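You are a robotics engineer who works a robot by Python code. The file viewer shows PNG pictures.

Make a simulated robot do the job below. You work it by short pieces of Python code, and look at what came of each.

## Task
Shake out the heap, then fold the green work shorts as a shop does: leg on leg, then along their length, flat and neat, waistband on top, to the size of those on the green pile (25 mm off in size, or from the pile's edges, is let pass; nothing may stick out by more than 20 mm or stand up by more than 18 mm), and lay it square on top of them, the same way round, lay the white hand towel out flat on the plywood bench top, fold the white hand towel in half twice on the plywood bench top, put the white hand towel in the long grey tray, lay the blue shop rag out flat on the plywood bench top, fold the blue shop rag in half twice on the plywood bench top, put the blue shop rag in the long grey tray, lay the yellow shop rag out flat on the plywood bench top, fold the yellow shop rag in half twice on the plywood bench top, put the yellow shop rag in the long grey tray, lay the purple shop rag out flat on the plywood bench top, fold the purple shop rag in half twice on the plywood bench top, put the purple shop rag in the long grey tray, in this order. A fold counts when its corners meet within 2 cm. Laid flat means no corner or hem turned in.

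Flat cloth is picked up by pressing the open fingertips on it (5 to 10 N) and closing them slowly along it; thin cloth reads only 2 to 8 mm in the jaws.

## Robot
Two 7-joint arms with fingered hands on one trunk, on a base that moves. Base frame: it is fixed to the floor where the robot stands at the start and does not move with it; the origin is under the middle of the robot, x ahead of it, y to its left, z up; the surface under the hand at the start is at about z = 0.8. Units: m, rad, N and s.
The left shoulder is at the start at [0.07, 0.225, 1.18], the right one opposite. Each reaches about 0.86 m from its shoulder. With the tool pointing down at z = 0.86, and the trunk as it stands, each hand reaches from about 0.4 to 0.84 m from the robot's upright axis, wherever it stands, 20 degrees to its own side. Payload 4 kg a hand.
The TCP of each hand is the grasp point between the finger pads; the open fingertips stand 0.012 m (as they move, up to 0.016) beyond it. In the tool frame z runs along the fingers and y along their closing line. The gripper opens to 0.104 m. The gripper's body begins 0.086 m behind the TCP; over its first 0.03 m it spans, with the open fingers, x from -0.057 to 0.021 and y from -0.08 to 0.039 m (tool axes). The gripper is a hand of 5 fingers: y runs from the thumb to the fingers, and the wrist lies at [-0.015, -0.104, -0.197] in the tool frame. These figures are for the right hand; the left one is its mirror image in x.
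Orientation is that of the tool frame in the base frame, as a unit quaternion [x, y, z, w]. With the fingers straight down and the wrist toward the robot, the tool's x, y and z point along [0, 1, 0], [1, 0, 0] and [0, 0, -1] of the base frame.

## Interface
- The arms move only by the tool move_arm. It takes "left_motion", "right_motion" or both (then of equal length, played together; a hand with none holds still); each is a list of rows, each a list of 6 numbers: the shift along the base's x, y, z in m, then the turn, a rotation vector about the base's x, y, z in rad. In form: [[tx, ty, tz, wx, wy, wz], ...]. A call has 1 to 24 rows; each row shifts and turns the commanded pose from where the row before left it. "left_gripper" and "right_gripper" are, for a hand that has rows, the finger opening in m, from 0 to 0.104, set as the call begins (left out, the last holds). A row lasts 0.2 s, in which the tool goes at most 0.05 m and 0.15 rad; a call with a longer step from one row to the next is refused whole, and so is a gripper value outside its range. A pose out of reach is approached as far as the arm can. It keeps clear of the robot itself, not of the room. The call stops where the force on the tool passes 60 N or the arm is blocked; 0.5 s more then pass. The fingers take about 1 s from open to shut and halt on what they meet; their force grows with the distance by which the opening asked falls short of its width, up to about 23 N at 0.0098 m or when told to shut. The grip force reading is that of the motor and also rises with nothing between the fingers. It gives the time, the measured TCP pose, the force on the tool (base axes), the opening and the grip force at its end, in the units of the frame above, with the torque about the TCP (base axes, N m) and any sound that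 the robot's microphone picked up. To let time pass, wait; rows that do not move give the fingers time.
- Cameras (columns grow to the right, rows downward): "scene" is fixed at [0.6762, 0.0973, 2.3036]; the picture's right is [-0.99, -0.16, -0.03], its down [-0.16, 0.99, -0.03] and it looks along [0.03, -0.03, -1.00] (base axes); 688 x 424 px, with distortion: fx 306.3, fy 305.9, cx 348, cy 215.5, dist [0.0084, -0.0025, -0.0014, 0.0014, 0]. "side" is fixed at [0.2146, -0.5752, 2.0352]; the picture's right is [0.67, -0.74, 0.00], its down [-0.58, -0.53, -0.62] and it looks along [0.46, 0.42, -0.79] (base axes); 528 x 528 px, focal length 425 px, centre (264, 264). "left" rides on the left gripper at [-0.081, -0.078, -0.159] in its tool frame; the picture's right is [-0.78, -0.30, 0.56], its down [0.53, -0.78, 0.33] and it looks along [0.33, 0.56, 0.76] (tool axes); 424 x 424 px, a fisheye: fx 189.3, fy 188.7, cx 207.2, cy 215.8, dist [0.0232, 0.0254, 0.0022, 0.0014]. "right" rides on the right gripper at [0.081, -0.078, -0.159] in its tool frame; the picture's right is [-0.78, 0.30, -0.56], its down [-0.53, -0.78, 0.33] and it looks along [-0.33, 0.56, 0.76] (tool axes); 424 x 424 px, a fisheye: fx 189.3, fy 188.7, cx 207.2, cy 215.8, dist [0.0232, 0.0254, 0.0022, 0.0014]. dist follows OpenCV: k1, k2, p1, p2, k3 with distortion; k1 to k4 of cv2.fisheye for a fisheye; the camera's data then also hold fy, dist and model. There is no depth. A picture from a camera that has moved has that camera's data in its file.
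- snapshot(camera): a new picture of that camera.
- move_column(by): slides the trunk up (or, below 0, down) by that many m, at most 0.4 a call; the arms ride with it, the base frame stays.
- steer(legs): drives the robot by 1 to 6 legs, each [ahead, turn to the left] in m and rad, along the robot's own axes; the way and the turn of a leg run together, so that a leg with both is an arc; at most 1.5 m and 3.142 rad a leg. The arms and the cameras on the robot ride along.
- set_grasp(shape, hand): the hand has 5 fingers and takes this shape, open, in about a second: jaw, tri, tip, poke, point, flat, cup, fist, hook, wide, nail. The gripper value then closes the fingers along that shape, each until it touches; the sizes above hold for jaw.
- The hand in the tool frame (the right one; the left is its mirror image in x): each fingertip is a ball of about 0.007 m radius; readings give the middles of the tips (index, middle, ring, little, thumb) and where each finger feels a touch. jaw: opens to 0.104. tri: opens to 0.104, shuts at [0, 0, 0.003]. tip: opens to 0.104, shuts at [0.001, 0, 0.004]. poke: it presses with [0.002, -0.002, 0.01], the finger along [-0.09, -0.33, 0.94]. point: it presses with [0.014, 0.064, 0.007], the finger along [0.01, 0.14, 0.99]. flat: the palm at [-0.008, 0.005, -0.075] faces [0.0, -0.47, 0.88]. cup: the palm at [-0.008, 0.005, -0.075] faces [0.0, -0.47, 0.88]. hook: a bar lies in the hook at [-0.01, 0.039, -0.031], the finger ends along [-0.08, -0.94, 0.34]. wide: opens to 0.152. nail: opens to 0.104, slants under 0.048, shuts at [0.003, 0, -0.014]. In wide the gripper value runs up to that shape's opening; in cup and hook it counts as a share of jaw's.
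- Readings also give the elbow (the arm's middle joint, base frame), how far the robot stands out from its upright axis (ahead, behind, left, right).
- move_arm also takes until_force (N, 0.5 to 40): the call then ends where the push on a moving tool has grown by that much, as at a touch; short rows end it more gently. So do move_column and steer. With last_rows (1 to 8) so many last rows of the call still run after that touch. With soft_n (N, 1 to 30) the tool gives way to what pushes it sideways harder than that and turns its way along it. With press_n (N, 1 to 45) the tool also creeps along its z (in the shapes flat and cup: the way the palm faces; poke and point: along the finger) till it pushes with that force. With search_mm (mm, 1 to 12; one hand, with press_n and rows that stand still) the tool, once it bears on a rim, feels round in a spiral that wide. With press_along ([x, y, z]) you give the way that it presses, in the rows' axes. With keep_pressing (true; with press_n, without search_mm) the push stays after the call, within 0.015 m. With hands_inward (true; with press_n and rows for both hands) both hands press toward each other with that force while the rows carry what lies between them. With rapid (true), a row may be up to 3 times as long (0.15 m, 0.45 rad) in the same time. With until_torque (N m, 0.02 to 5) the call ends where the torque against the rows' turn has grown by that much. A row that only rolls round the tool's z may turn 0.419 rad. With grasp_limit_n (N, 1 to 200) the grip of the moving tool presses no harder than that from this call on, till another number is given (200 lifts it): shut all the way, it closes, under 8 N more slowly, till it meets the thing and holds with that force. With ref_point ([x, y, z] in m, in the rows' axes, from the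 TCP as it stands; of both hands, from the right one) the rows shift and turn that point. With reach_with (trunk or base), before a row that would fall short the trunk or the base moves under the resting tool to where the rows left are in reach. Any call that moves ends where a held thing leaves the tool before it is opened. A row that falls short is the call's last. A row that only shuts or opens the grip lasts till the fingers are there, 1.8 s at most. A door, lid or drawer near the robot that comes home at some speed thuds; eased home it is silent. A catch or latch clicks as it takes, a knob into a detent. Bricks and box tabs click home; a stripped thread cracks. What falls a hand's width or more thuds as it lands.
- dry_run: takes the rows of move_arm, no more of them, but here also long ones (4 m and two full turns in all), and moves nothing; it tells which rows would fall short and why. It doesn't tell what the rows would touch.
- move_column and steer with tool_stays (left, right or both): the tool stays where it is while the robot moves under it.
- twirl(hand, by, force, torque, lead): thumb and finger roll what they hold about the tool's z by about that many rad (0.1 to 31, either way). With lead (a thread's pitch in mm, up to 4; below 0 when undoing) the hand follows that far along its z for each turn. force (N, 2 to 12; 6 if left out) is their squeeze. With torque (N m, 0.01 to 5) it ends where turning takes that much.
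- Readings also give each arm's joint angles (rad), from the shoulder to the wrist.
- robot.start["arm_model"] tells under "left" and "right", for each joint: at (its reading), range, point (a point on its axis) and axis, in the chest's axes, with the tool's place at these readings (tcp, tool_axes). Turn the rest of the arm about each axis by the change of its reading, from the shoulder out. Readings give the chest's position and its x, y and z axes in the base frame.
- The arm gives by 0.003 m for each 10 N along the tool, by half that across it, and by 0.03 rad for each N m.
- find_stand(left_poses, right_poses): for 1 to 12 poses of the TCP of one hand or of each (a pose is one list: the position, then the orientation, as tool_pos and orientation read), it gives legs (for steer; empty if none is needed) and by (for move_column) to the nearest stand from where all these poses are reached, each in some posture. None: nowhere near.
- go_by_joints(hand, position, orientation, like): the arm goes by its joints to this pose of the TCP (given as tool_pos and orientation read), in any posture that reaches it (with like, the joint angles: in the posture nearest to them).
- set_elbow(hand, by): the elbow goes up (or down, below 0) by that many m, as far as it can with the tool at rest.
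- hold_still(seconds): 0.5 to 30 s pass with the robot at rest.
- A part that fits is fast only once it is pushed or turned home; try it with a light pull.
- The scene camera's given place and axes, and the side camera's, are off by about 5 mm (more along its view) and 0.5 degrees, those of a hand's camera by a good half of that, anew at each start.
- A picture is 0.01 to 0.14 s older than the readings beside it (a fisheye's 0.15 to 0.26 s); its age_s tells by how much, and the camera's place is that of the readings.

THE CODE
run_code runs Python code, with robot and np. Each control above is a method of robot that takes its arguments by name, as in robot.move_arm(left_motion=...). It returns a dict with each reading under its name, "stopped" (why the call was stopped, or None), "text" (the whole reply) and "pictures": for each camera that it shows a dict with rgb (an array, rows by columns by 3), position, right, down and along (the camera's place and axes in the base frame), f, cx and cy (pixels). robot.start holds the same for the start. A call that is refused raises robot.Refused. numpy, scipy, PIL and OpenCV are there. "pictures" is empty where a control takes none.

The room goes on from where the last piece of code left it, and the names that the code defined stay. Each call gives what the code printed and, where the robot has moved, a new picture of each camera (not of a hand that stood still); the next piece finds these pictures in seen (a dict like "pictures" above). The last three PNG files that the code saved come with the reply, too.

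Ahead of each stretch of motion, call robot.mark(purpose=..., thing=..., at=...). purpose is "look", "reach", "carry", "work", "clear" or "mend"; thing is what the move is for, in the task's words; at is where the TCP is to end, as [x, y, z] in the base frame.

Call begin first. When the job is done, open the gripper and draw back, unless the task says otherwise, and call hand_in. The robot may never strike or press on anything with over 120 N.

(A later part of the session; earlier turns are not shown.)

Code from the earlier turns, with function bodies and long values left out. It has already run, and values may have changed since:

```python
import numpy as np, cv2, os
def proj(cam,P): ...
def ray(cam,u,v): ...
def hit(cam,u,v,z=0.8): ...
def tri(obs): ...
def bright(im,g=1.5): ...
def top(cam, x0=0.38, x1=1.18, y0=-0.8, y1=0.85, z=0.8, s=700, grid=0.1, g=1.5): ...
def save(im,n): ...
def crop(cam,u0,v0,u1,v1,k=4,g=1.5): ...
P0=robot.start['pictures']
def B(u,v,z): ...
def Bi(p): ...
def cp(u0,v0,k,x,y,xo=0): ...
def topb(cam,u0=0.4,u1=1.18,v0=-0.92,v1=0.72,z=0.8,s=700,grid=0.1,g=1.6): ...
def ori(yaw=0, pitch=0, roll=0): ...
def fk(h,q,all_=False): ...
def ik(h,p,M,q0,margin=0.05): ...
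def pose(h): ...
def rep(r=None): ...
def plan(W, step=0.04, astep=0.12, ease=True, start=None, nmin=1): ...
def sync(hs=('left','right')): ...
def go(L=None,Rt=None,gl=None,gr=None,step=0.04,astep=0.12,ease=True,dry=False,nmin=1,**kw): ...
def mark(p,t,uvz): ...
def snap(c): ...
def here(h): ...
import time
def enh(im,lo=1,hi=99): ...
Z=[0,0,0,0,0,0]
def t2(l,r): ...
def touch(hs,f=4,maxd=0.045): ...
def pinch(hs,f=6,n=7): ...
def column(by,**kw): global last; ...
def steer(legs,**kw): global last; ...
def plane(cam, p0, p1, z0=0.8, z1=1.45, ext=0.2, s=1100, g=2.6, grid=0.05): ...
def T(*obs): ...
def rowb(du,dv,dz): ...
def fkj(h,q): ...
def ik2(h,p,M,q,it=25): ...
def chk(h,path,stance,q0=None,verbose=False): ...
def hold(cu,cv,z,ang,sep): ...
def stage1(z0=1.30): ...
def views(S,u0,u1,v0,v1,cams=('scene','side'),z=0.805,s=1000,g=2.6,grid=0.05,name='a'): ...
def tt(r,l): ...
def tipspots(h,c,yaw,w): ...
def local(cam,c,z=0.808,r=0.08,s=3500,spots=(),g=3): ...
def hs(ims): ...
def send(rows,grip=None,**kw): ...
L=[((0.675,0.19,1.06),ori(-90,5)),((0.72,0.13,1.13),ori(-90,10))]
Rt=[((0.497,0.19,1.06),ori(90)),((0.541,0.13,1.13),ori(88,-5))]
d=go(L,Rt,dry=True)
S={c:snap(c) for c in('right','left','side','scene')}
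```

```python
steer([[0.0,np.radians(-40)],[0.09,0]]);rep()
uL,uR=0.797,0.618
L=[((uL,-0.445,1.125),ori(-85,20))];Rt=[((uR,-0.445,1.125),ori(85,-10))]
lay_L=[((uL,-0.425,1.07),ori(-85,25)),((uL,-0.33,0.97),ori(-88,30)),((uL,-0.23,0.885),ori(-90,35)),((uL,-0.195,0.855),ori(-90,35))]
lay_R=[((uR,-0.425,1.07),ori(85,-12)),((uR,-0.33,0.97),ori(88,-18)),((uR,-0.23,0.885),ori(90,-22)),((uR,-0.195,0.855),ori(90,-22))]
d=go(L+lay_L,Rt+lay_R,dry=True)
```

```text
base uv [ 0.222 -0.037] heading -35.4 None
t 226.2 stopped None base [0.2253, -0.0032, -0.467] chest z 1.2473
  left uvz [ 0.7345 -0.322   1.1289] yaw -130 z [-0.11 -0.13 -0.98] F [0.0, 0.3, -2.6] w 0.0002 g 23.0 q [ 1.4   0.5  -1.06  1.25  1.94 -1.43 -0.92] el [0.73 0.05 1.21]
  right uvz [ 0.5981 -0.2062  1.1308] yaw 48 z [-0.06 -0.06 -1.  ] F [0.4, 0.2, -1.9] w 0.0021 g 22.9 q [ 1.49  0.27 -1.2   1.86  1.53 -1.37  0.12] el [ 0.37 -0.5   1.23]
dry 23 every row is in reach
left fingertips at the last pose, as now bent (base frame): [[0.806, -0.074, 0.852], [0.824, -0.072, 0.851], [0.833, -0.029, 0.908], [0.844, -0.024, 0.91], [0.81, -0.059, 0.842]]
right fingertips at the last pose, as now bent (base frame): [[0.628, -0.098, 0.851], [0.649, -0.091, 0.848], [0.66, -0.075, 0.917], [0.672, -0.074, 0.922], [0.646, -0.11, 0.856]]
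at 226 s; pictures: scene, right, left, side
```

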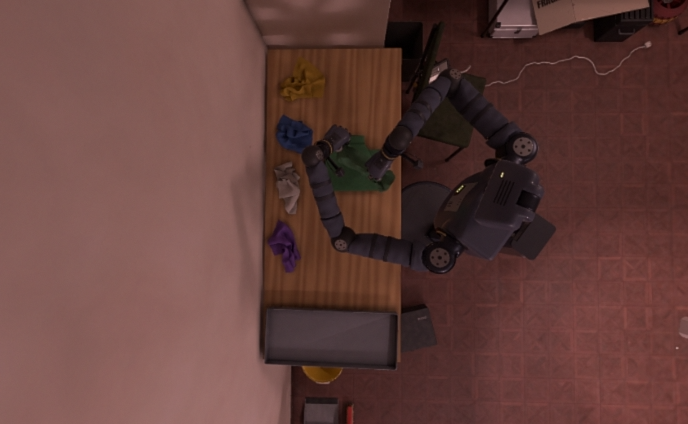

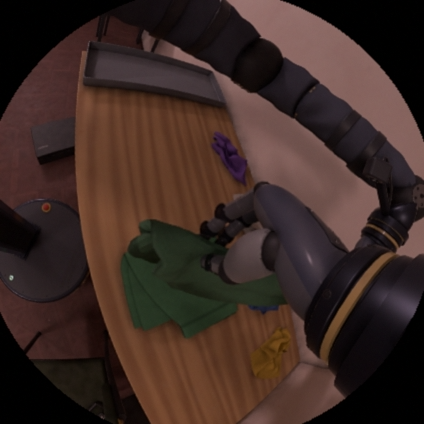

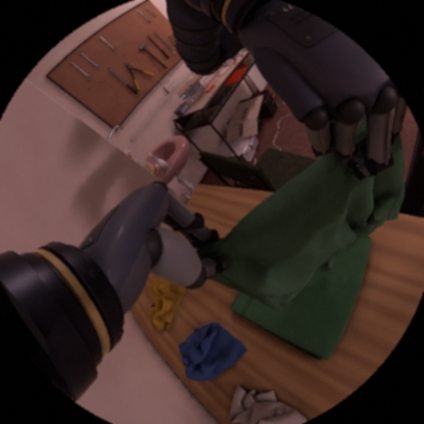

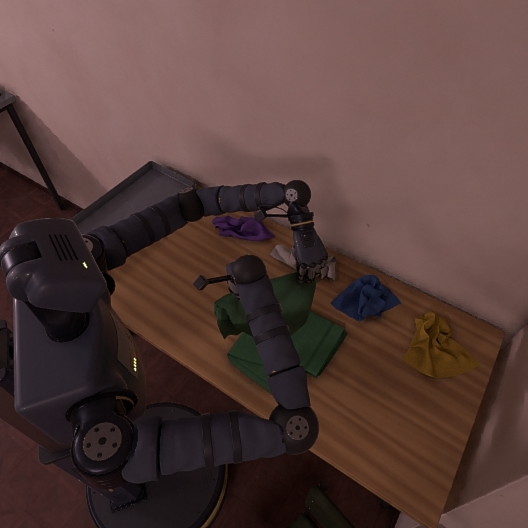

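```python
uL,uR=0.802,0.624
go([((0.775,-0.39,1.128),ori(-107,15)),((uL,-0.44,1.12),ori(-88,20))],[((0.607,-0.33,1.128),ori(68,-8)),((uR,-0.44,1.12),ori(86,-10))],step=0.03);rep()
time.sleep(2)
S={c:snap(c) for c in('right','left','side','scene')}
save(np.hstack([plane(S[c],pose('left')[0],pose('right')[0],z1=1.18,z0=0.8,ext=0.1,s=1300) for c in ('side','left','right')]),'a')
views(S,0.5,0.9,-0.55,-0.12,('scene','left','right'),s=1200,z=0.825,name='b')
```

```text
t 231.3 stopped None base [0.225, -0.003, -0.467] chest z 1.2477
  left uvz [ 0.7991 -0.4392  1.1216] yaw -88 z [ 0.01 -0.34 -0.94] F [0.2, 0.6, -1.6] w 0.0002 g 22.9 q [ 1.4   0.4  -1.17  1.18  1.51 -0.84 -0.27] el [0.72 0.02 1.2 ]
  right uvz [ 0.622  -0.4399  1.1182] yaw 86 z [-0.01 -0.17 -0.99] F [0.0, 0.0, -1.4] w 0.0024 g 22.7 q [ 1.48  0.37 -1.11  1.19  1.8  -1.8  -1.23] el [ 0.34 -0.53  1.22]
at 234 s; pictures: scene, right, left, side, a.png, b.png
```

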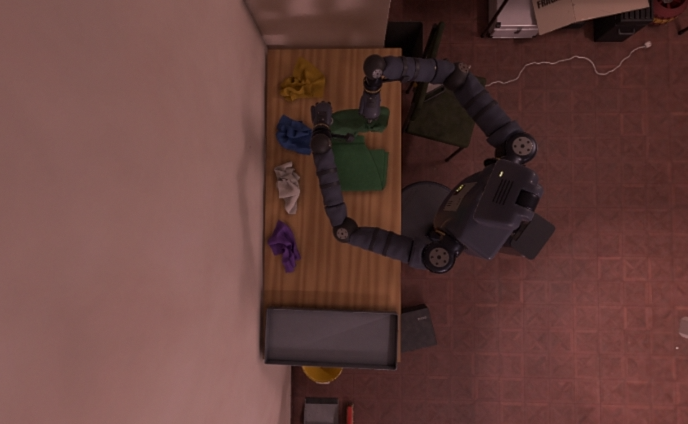

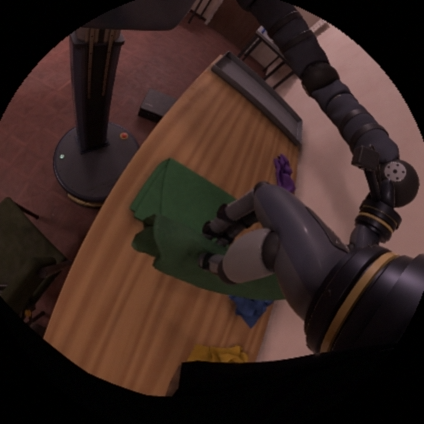

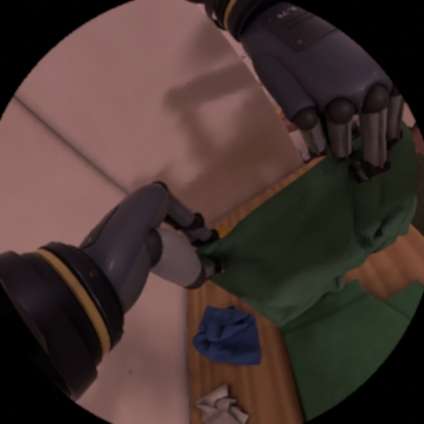

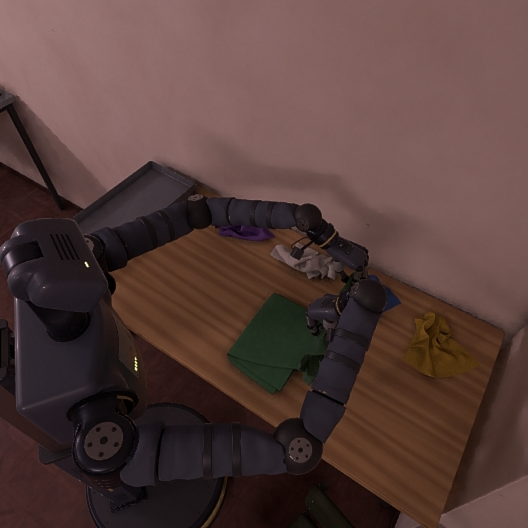

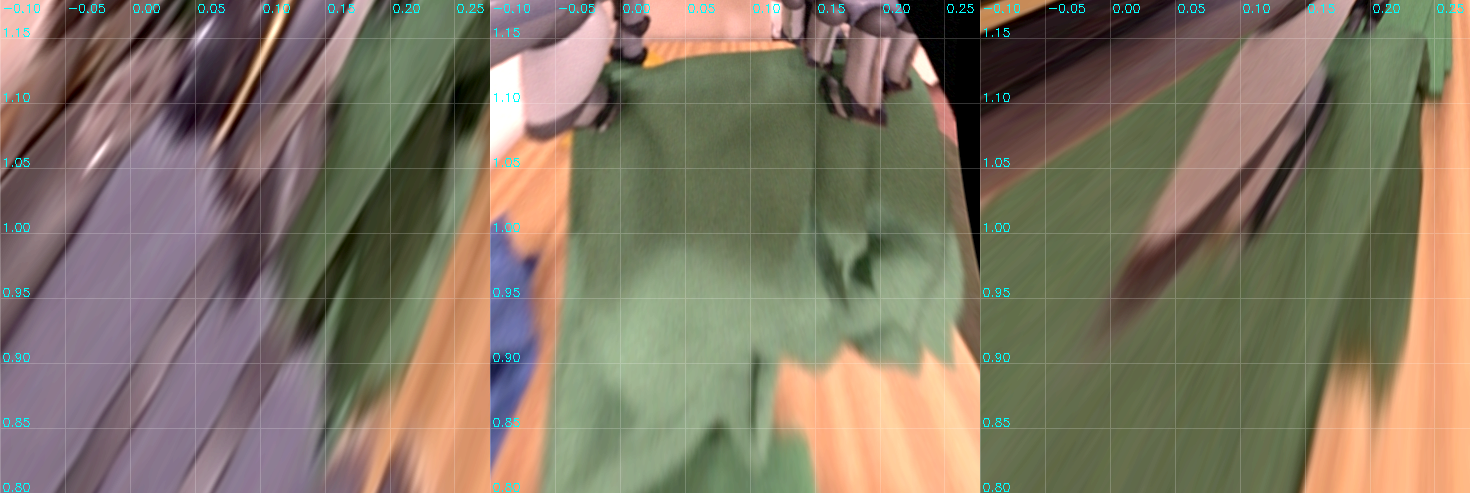

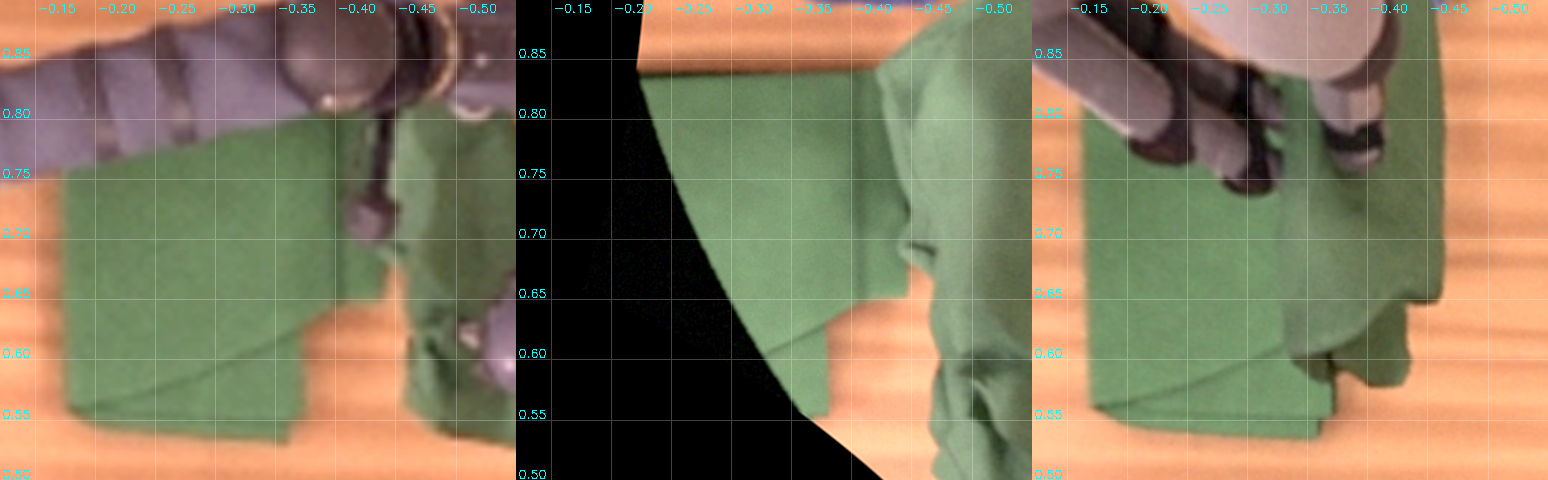

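```python
L=[((uL,-0.475,1.085),ori(-88,25)),((uL,-0.41,1.068),ori(-88,28)),((uL,-0.335,0.99),ori(-88,30))]
Rt=[((uR,-0.475,1.085),ori(86,-12)),((uR,-0.41,1.068),ori(87,-15)),((uR,-0.335,0.99),ori(88,-18))]
d=go(L,Rt,dry=True)
if 'every row' in d['text']:
    go(L,Rt,step=0.025);rep()
S={c:snap(c) for c in('right','left','side','scene')}
views(S,0.5,0.9,-0.55,-0.12,('scene','side','right'),s=1200,z=0.83,name='b')
save(np.hstack([crop(S['left'],170,150,420,400,3,3),crop(S['right'],60,140,310,390,3,3)]),'a')
```

```text
dry 7 every row is in reach
left fingertips at the last pose, as now bent (base frame): [[0.835, -0.213, 0.986], [0.852, -0.209, 0.985], [0.861, -0.17, 1.045], [0.872, -0.165, 1.048], [0.84, -0.195, 0.977]]
right fingertips at the last pose, as now bent (base frame): [[0.659, -0.233, 0.986], [0.678, -0.229, 0.985], [0.69, -0.218, 1.055], [0.702, -0.217, 1.06], [0.671, -0.249, 0.993]]
t 237.6 stopped None base [0.225, -0.003, -0.467] chest z 1.2491
  left uvz [ 0.8014 -0.3351  0.9899] yaw -88 z [ 0.02 -0.5  -0.87] F [-0.3, -1.0, 0.2] w 0.0002 g 23.3 q [ 0.96  0.73 -1.07  1.51  1.62 -0.5  -0.55] el [0.7  0.15 1.11]
  right uvz [ 0.6237 -0.3345  0.9913] yaw 88 z [-0.01 -0.3  -0.95] F [1.3, -0.1, -1.6] w 0.0018 g 22.9 q [ 1.3   0.28 -1.29  1.44  1.57 -1.56 -1.03] el [ 0.36 -0.5   1.17]
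at 238 s; pictures: scene, right, left, side, b.png, a.png
```

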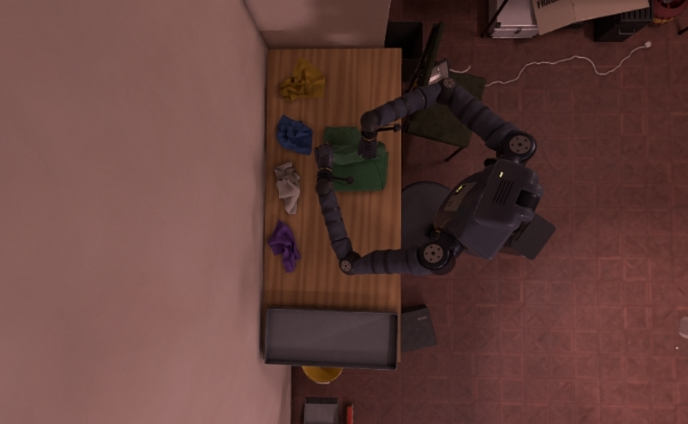

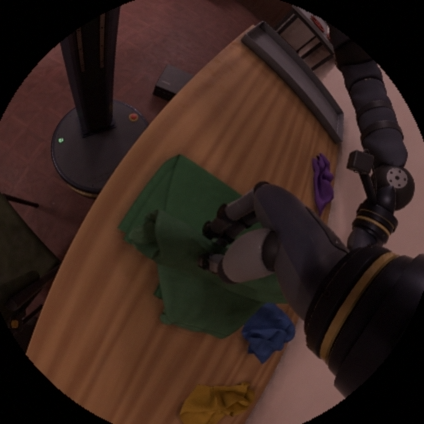

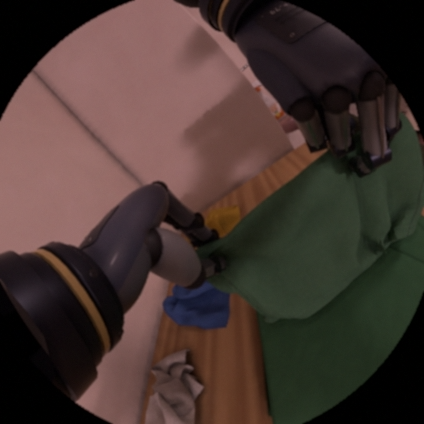

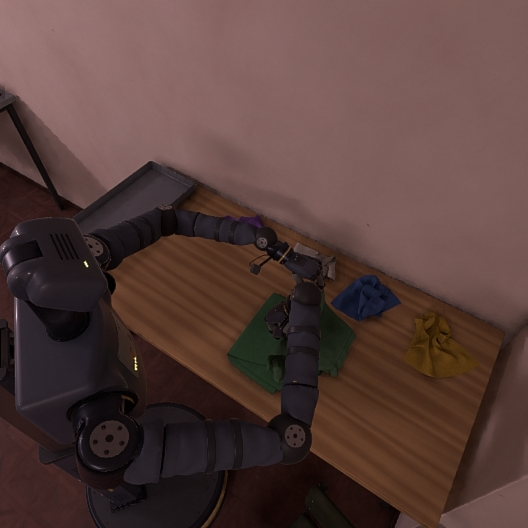

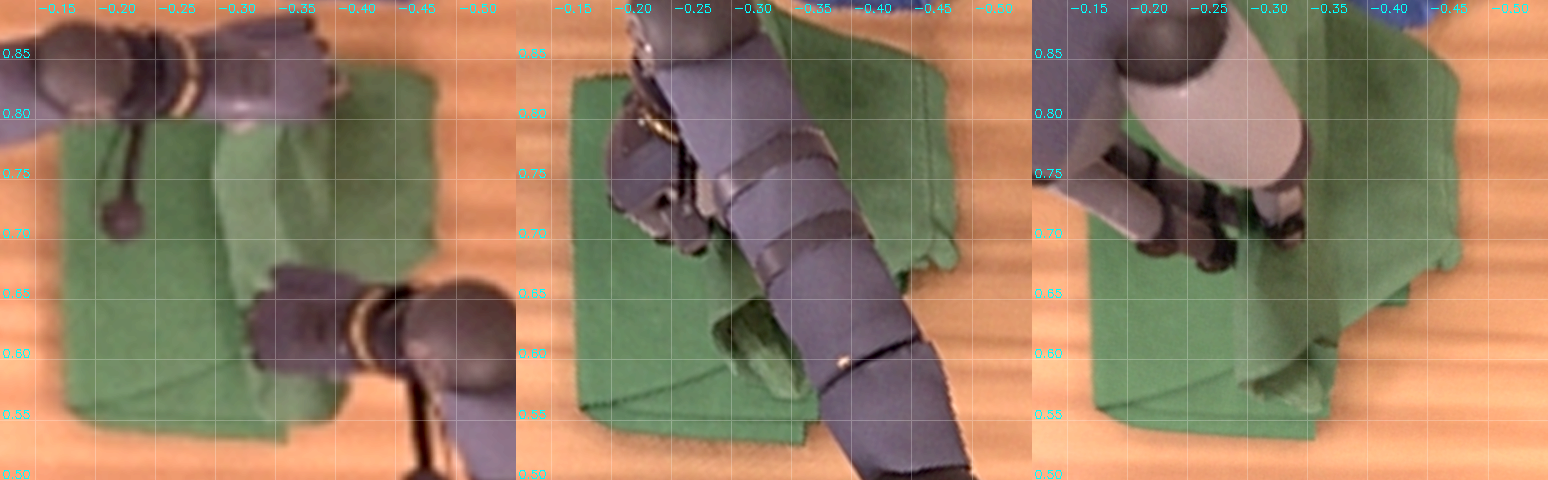

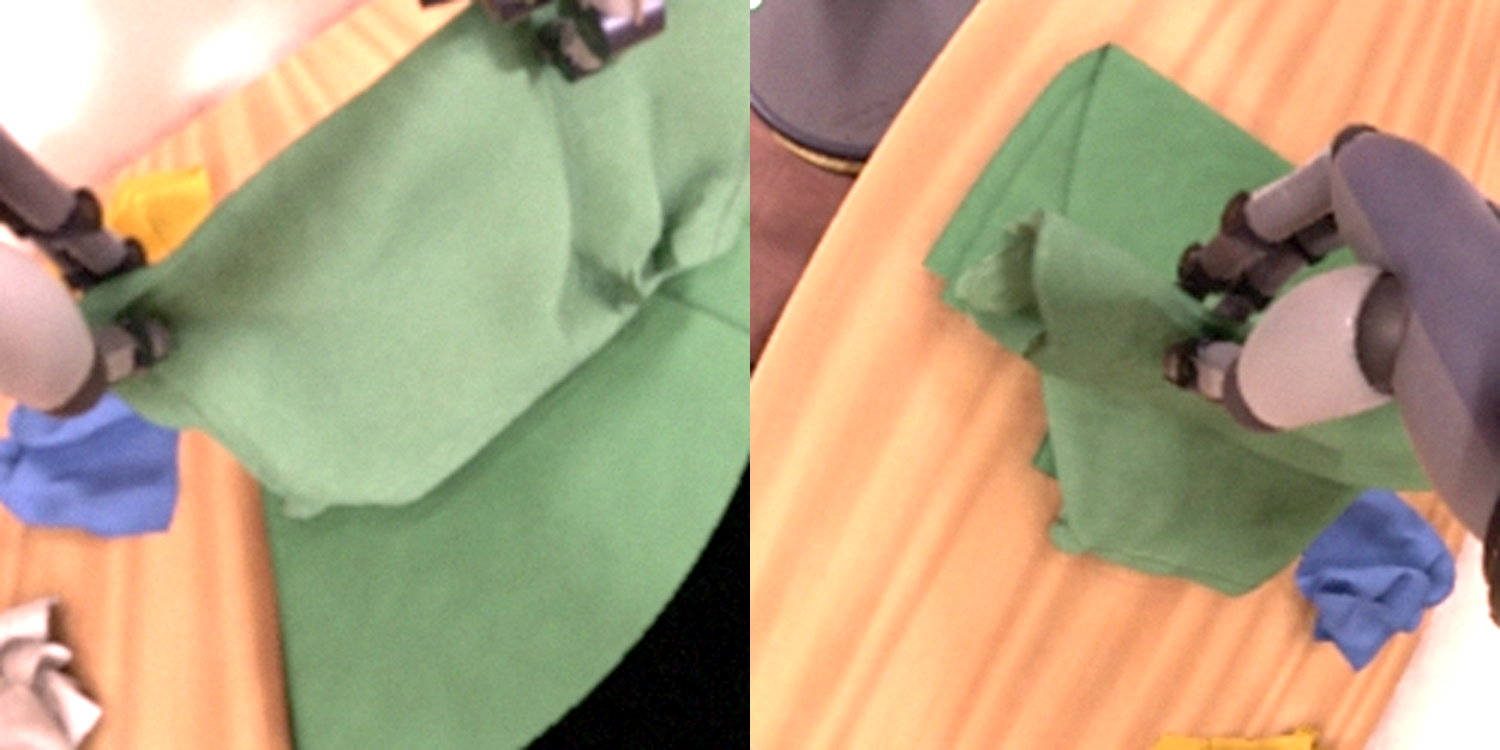

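```python
L=[((uL,-0.262,0.985),ori(-88,35))];Rt=[((uR,-0.262,0.985),ori(88,-20))]
go(L,Rt,step=0.02);rep()
S={c:snap(c) for c in('right','left','side','scene')}
views(S,0.5,0.9,-0.55,-0.12,('scene','side','right'),s=1200,z=0.83,name='b')
save(np.hstack([crop(S['left'],170,150,420,400,3,3),crop(S['right'],60,140,310,390,3,3)]),'a')
```

```text
t 239.4 stopped None base [0.225, -0.003, -0.467] chest z 1.248
  left uvz [ 0.8034 -0.2622  0.9838] yaw -88 z [ 0.03 -0.57 -0.82] F [-0.3, -1.3, -1.6] w 0.0002 g 23.1 q [ 0.74  0.9  -0.9   1.64  1.91 -0.46 -0.88] el [0.68 0.22 1.1 ]
  right uvz [ 0.6233 -0.2627  0.986 ] yaw 88 z [-0.01 -0.34 -0.94] F [-0.1, 0.4, -1.8] w 0.0018 g 23.1 q [ 1.31  0.16 -1.35  1.5   1.52 -1.52 -0.84] el [ 0.38 -0.47  1.16]
at 240 s; pictures: scene, right, left, side, b.png, a.png
```

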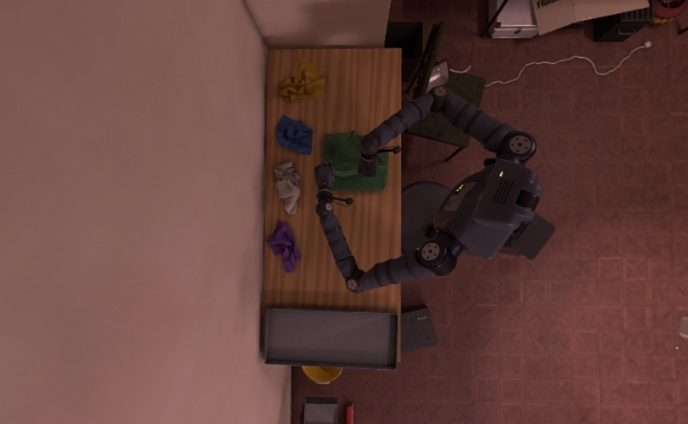

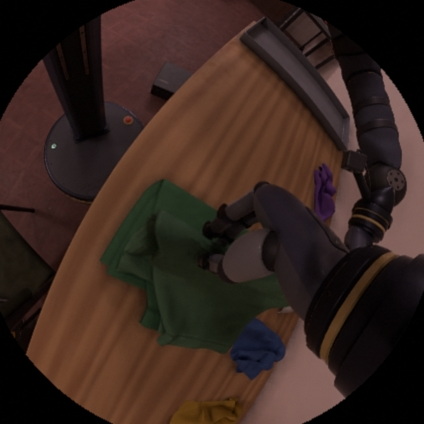

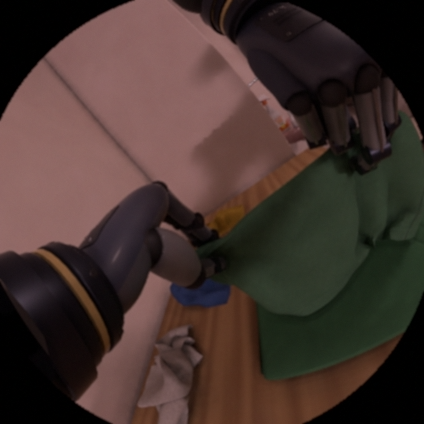

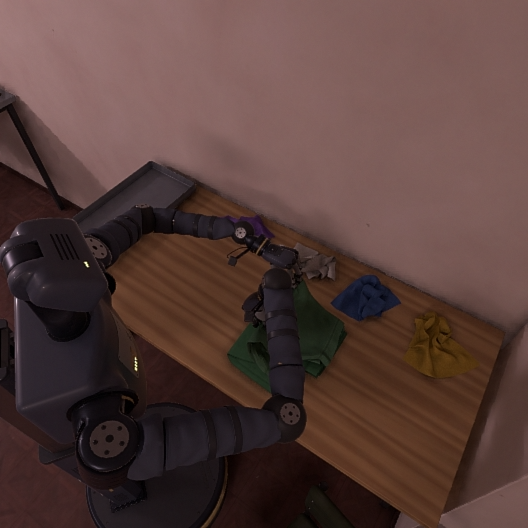

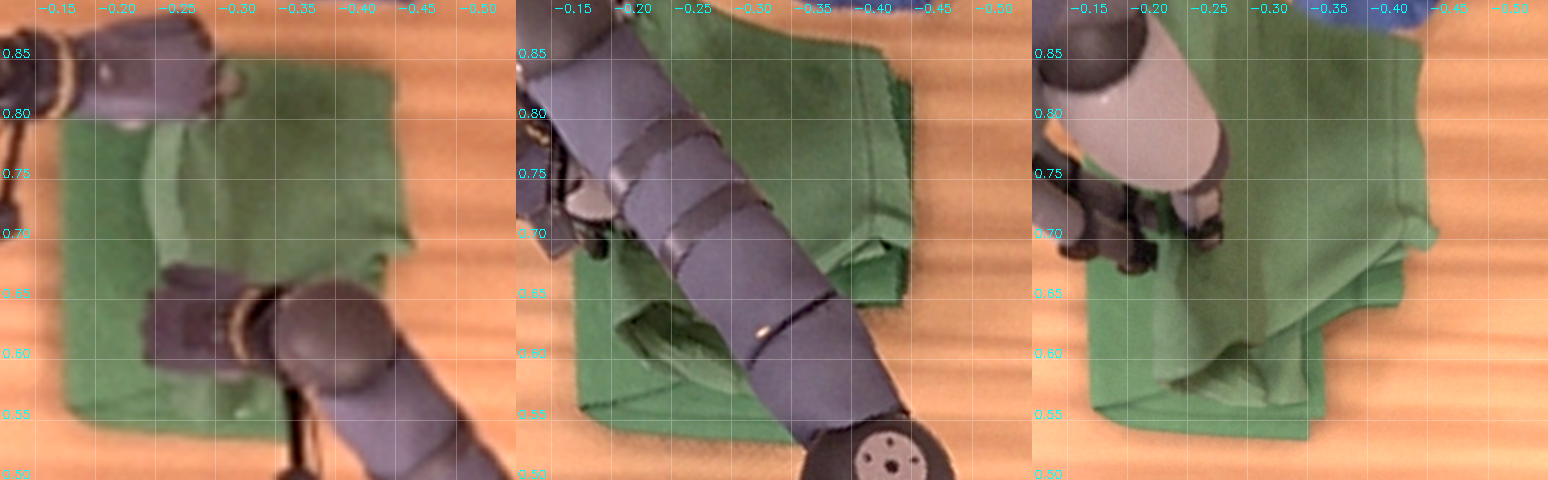

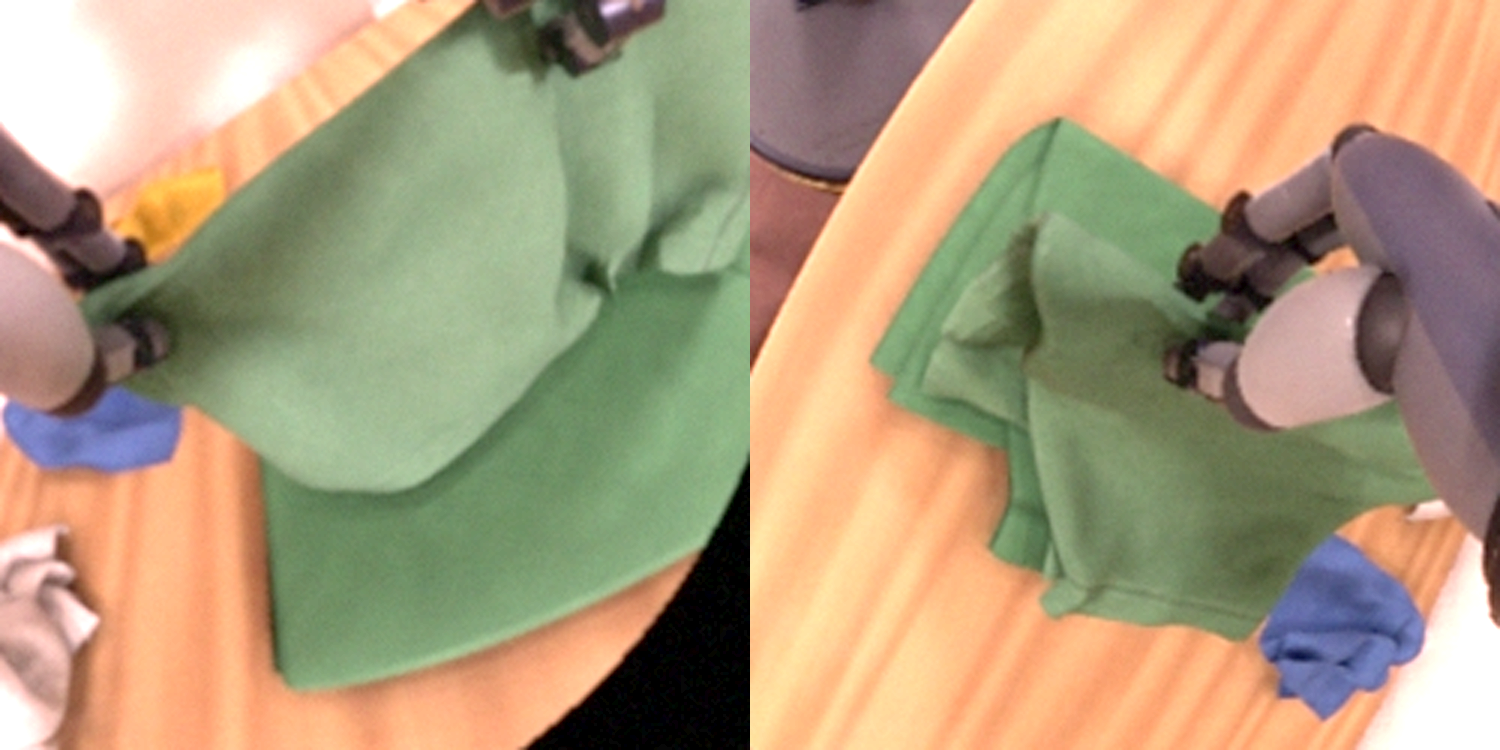

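```python
uL,uR=0.798,0.62
L=[((uL,-0.222,0.92),ori(-90,38)),((uL,-0.197,0.862),ori(-90,40))];Rt=[((uR,-0.222,0.92),ori(90,-22)),((uR,-0.2,0.862),ori(90,-25))]
d=go(L,Rt,dry=True)
if 'every row' in d['text']:
    go(L,Rt,step=0.02);rep()
S={c:snap(c) for c in('right','left','side','scene')}
views(S,0.5,0.9,-0.52,-0.10,('scene','side','right'),s=1200,z=0.835,name='b')
save(np.hstack([crop(S['left'],170,100,420,350,3,3),crop(S['right'],60,160,310,410,3,3)]),'a')
```

```text
dry 5 every row is in reach
left fingertips at the last pose, as now bent (base frame): [[0.81, -0.078, 0.858], [0.828, -0.075, 0.857], [0.837, -0.027, 0.909], [0.848, -0.022, 0.912], [0.816, -0.062, 0.846]]
right fingertips at the last pose, as now bent (base frame): [[0.635, -0.101, 0.857], [0.654, -0.097, 0.857], [0.664, -0.077, 0.925], [0.676, -0.075, 0.93], [0.648, -0.116, 0.866]]
t 242.1 stopped None base [0.225, -0.003, -0.467] chest z 1.2483
  left uvz [ 0.7977 -0.1969  0.8657] yaw -90 z [ 0.01 -0.65 -0.76] F [0.7, -0.7, 8.1] w 0.0002 g 23.2 q [ 0.31  0.76 -0.53  1.4   2.27 -0.68 -1.6 ] el [0.61 0.23 1.02]
  right uvz [ 0.6205 -0.1992  0.8643] yaw 90 z [ 0.   -0.42 -0.91] F [-0.6, 0.9, 1.4] w 0.0017 g 22.9 q [ 1.14 -0.01 -1.54  1.38  1.29 -1.38 -0.81] el [ 0.4  -0.42  1.11]
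at 242 s; pictures: scene, right, left, side, b.png, a.png
```

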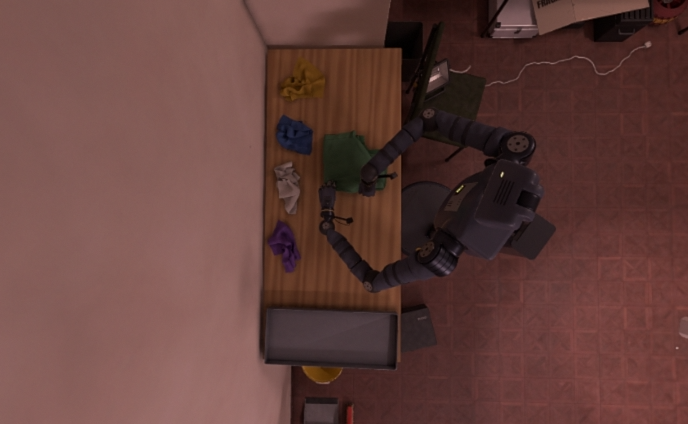

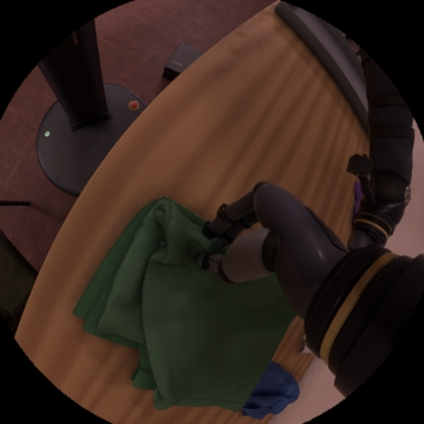

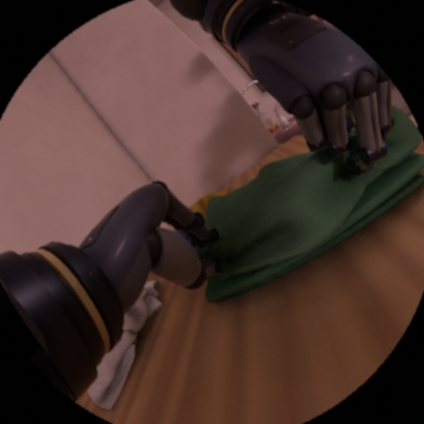

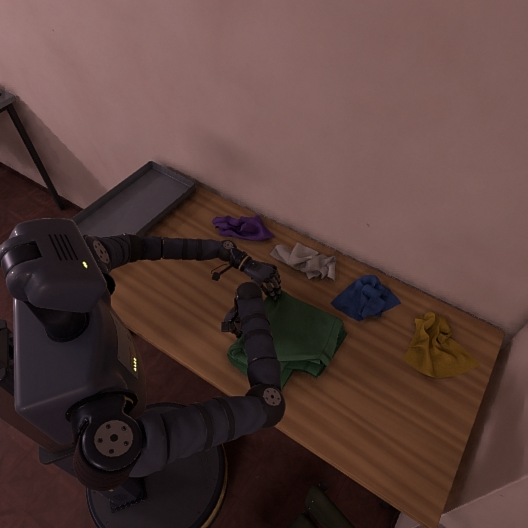

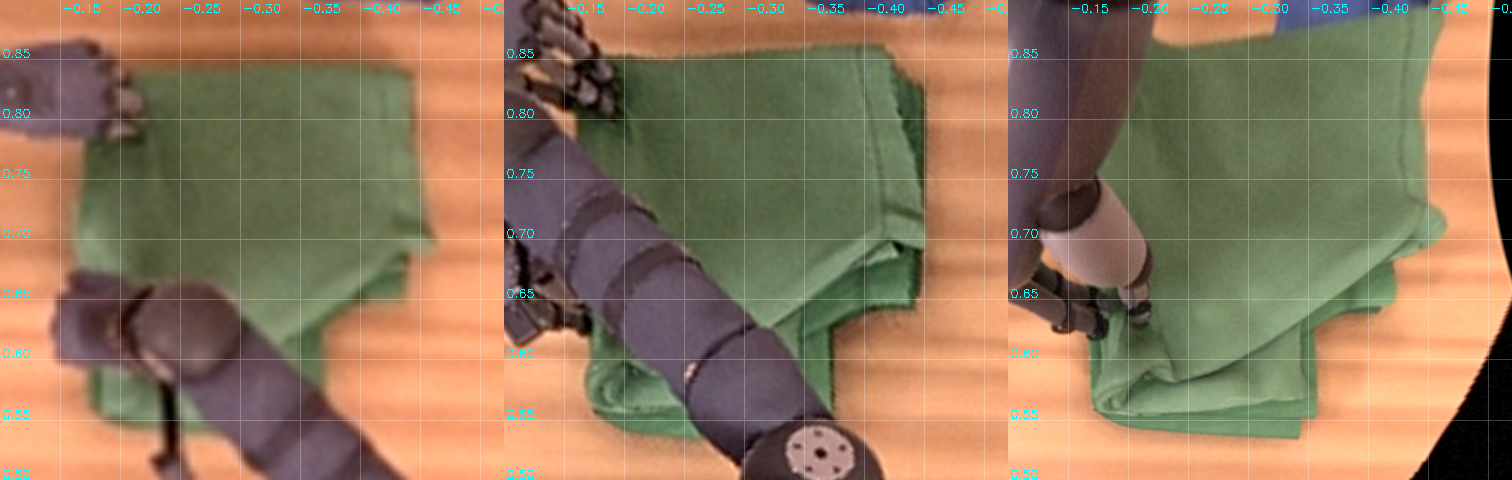

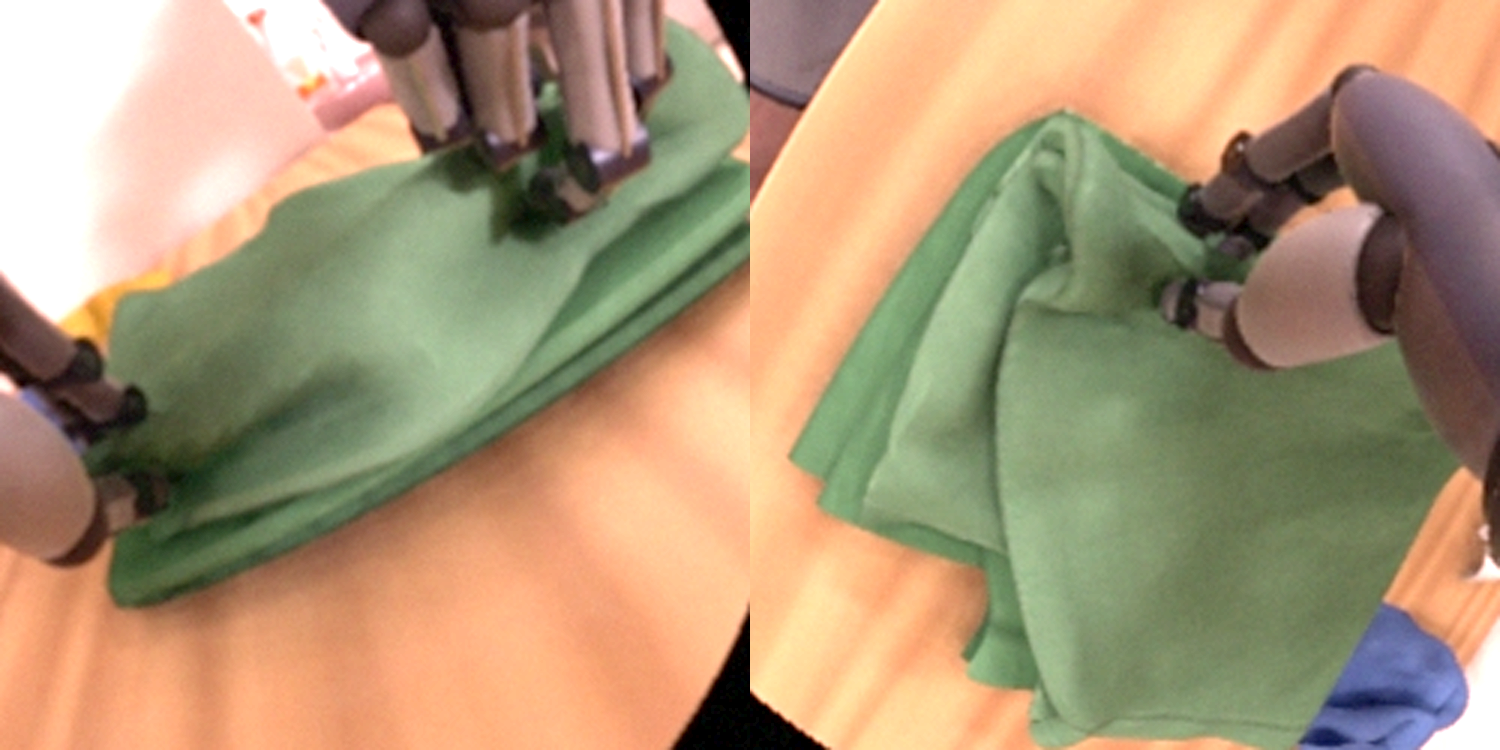

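```python
mark('clear','green work shorts',(0.78,0.0,0.97))
go([((uL,-0.195,0.873),None)],[((uR,-0.195,0.87),None)],step=0.01)
send({'left':[Z]*3,'right':[Z]*3},{'left':0.028,'right':0.028})
L=[((uL,-0.155,0.895),None),((0.80,-0.04,0.97),ori(-85,20))];Rt=[((uR,-0.17,0.905),None),((0.52,-0.22,0.99),ori(50,0))]
d=go(L,Rt,dry=True)
if 'every row' in d['text']:
    go(L,Rt,step=0.03);rep()
S={c:snap(c) for c in('right','left','side','scene')}
views(S,0.5,0.9,-0.52,-0.10,('scene','side','right'),s=1200,z=0.845,name='b')
save(np.hstack([crop(S['left'],150,60,350,260,4,3),crop(S['right'],130,130,330,330,4,3)]),'a')
```

```text
dry 10 every row is in reach
left fingertips at the last pose, as now bent (base frame): [[0.794, 0.058, 0.973], [0.811, 0.062, 0.973], [0.815, 0.111, 1.02], [0.825, 0.116, 1.025], [0.792, 0.099, 0.959]]
right fingertips at the last pose, as now bent (base frame): [[0.549, -0.119, 0.988], [0.565, -0.128, 0.989], [0.565, -0.159, 1.05], [0.574, -0.165, 1.056], [0.538, -0.153, 0.99]]
t 247.2 stopped None base [0.225, -0.003, -0.467] chest z 1.2484
  left uvz [ 0.7991 -0.0394  0.9698] yaw -85 z [ 0.03 -0.34 -0.94] F [0.2, -0.5, 0.3] w 0.0274 g 0.0 q [ 0.12  1.47 -0.45  1.86  2.3  -0.55 -1.15] el [0.61 0.36 1.21]
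  right uvz [ 0.5196 -0.2201  0.9918] yaw 50 z [ 0. -0. -1.] F [0.1, 0.1, 0.2] w 0.0293 g 0.1 q [ 1.04  0.53 -1.23  2.19  1.2  -1.22  0.04] el [ 0.27 -0.53  1.11]
at 247 s; pictures: scene, right, left, side, b.png, a.png
```

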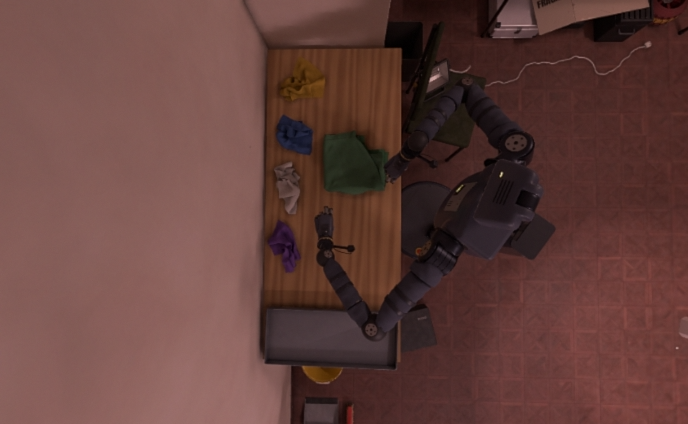

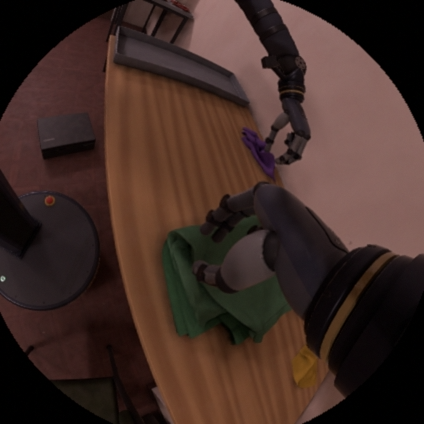

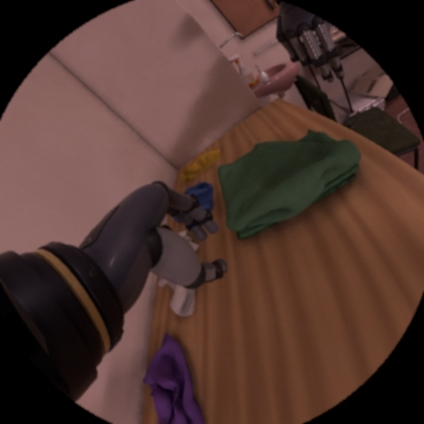

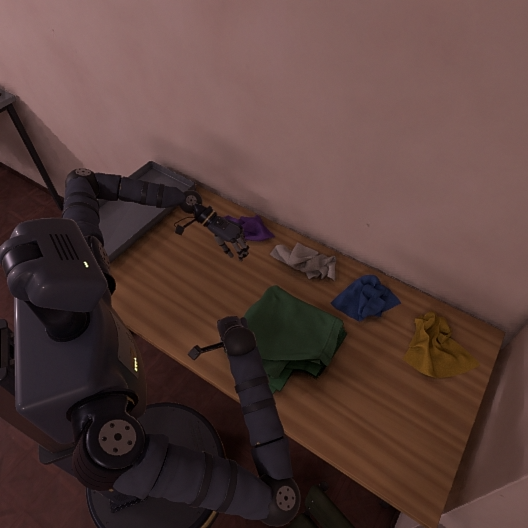

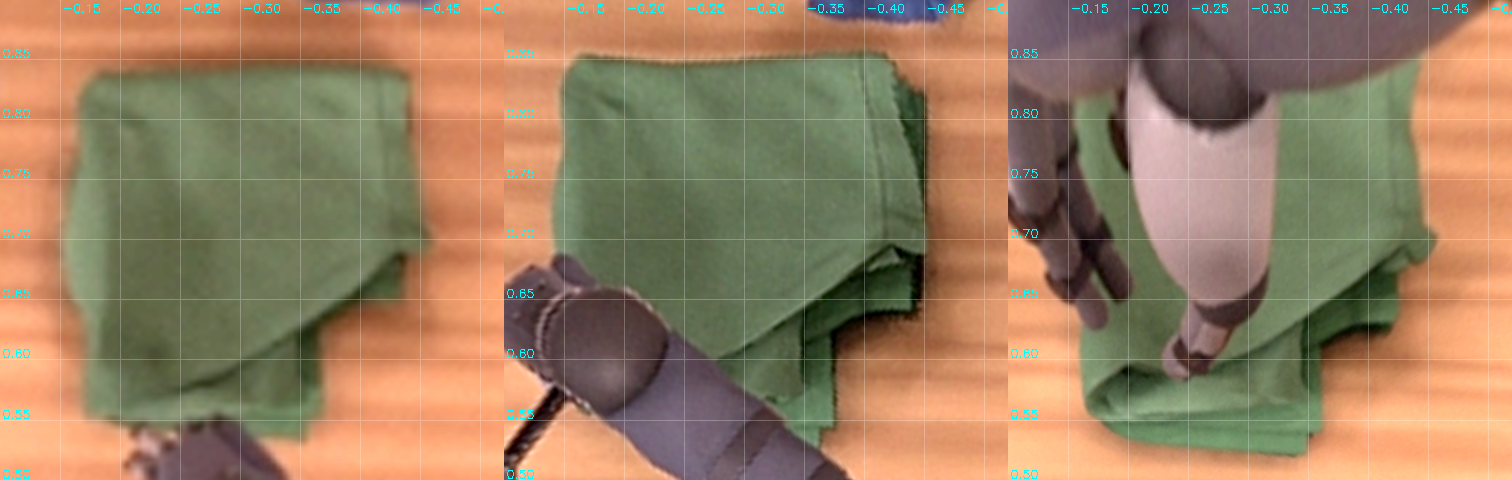

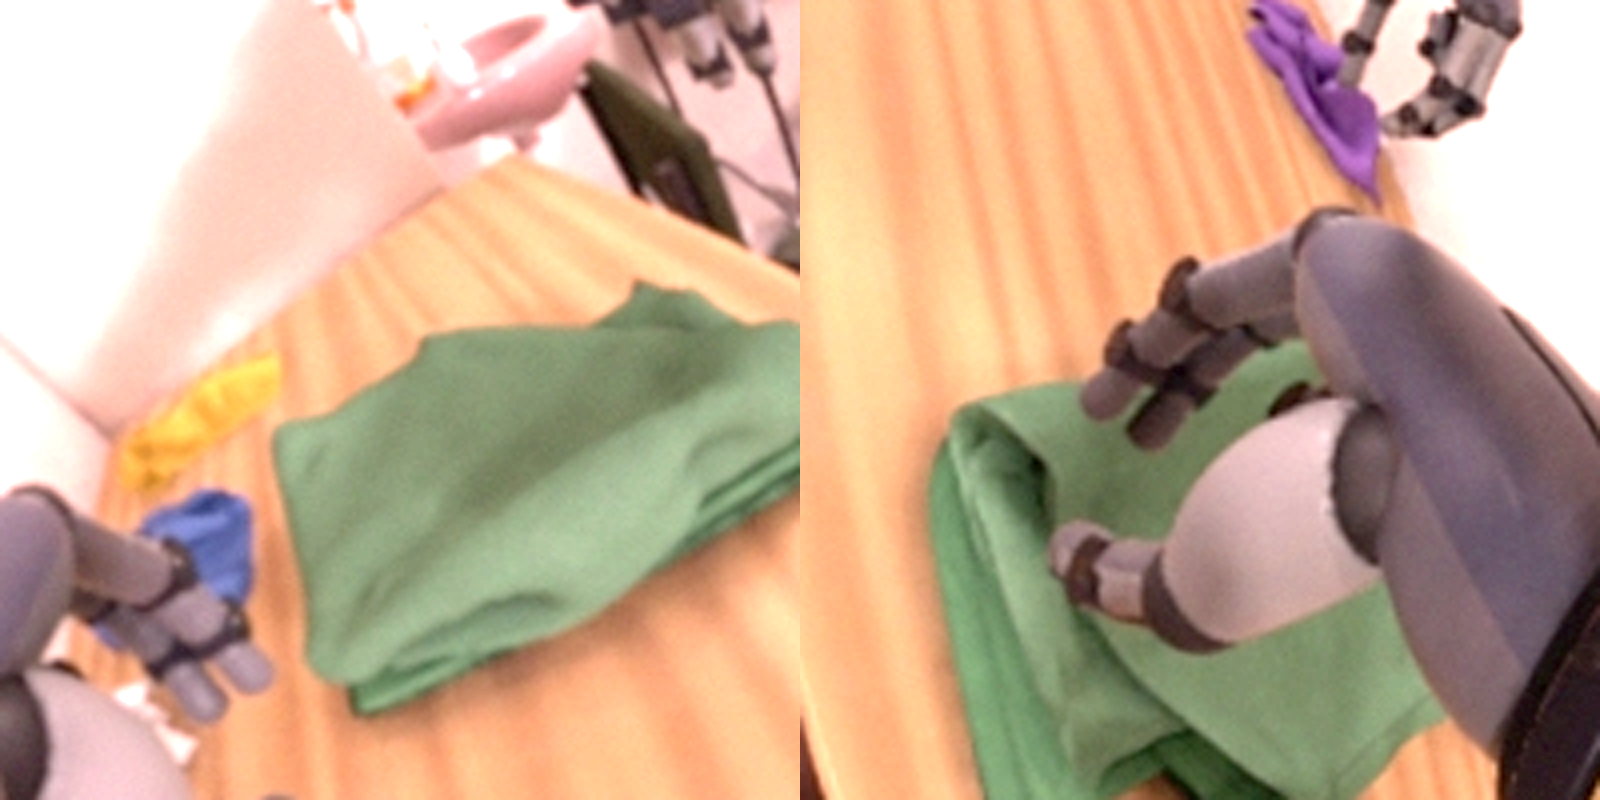

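```python
def ovl(cam,im,u0,v0,k,pts,col=(255,0,0),closed=True):
    q=(proj(cam,np.array([B(*p) for p in pts]))-[u0,v0]+.5)*k-.5
    cv2.polylines(im,[np.round(q).astype(np.int32)],closed,col,1,cv2.LINE_AA);return im
# pile top corners from the start pictures, scene + side + right
a=crop(P0['scene'],315,125,400,200,10,2.6);b=crop(P0['side'],220,280,360,400,6,2.6)
save(hs([a,b]),'a')
save(hs([crop(S['scene'],315,125,400,200,10,2.6),crop(S['side'],220,280,360,400,6,2.6)]),'b')
save(crop(S['left'],205,115,375,250,8,3),'c')
```

```text
at 247 s; pictures: a.png, b.png, c.png
```

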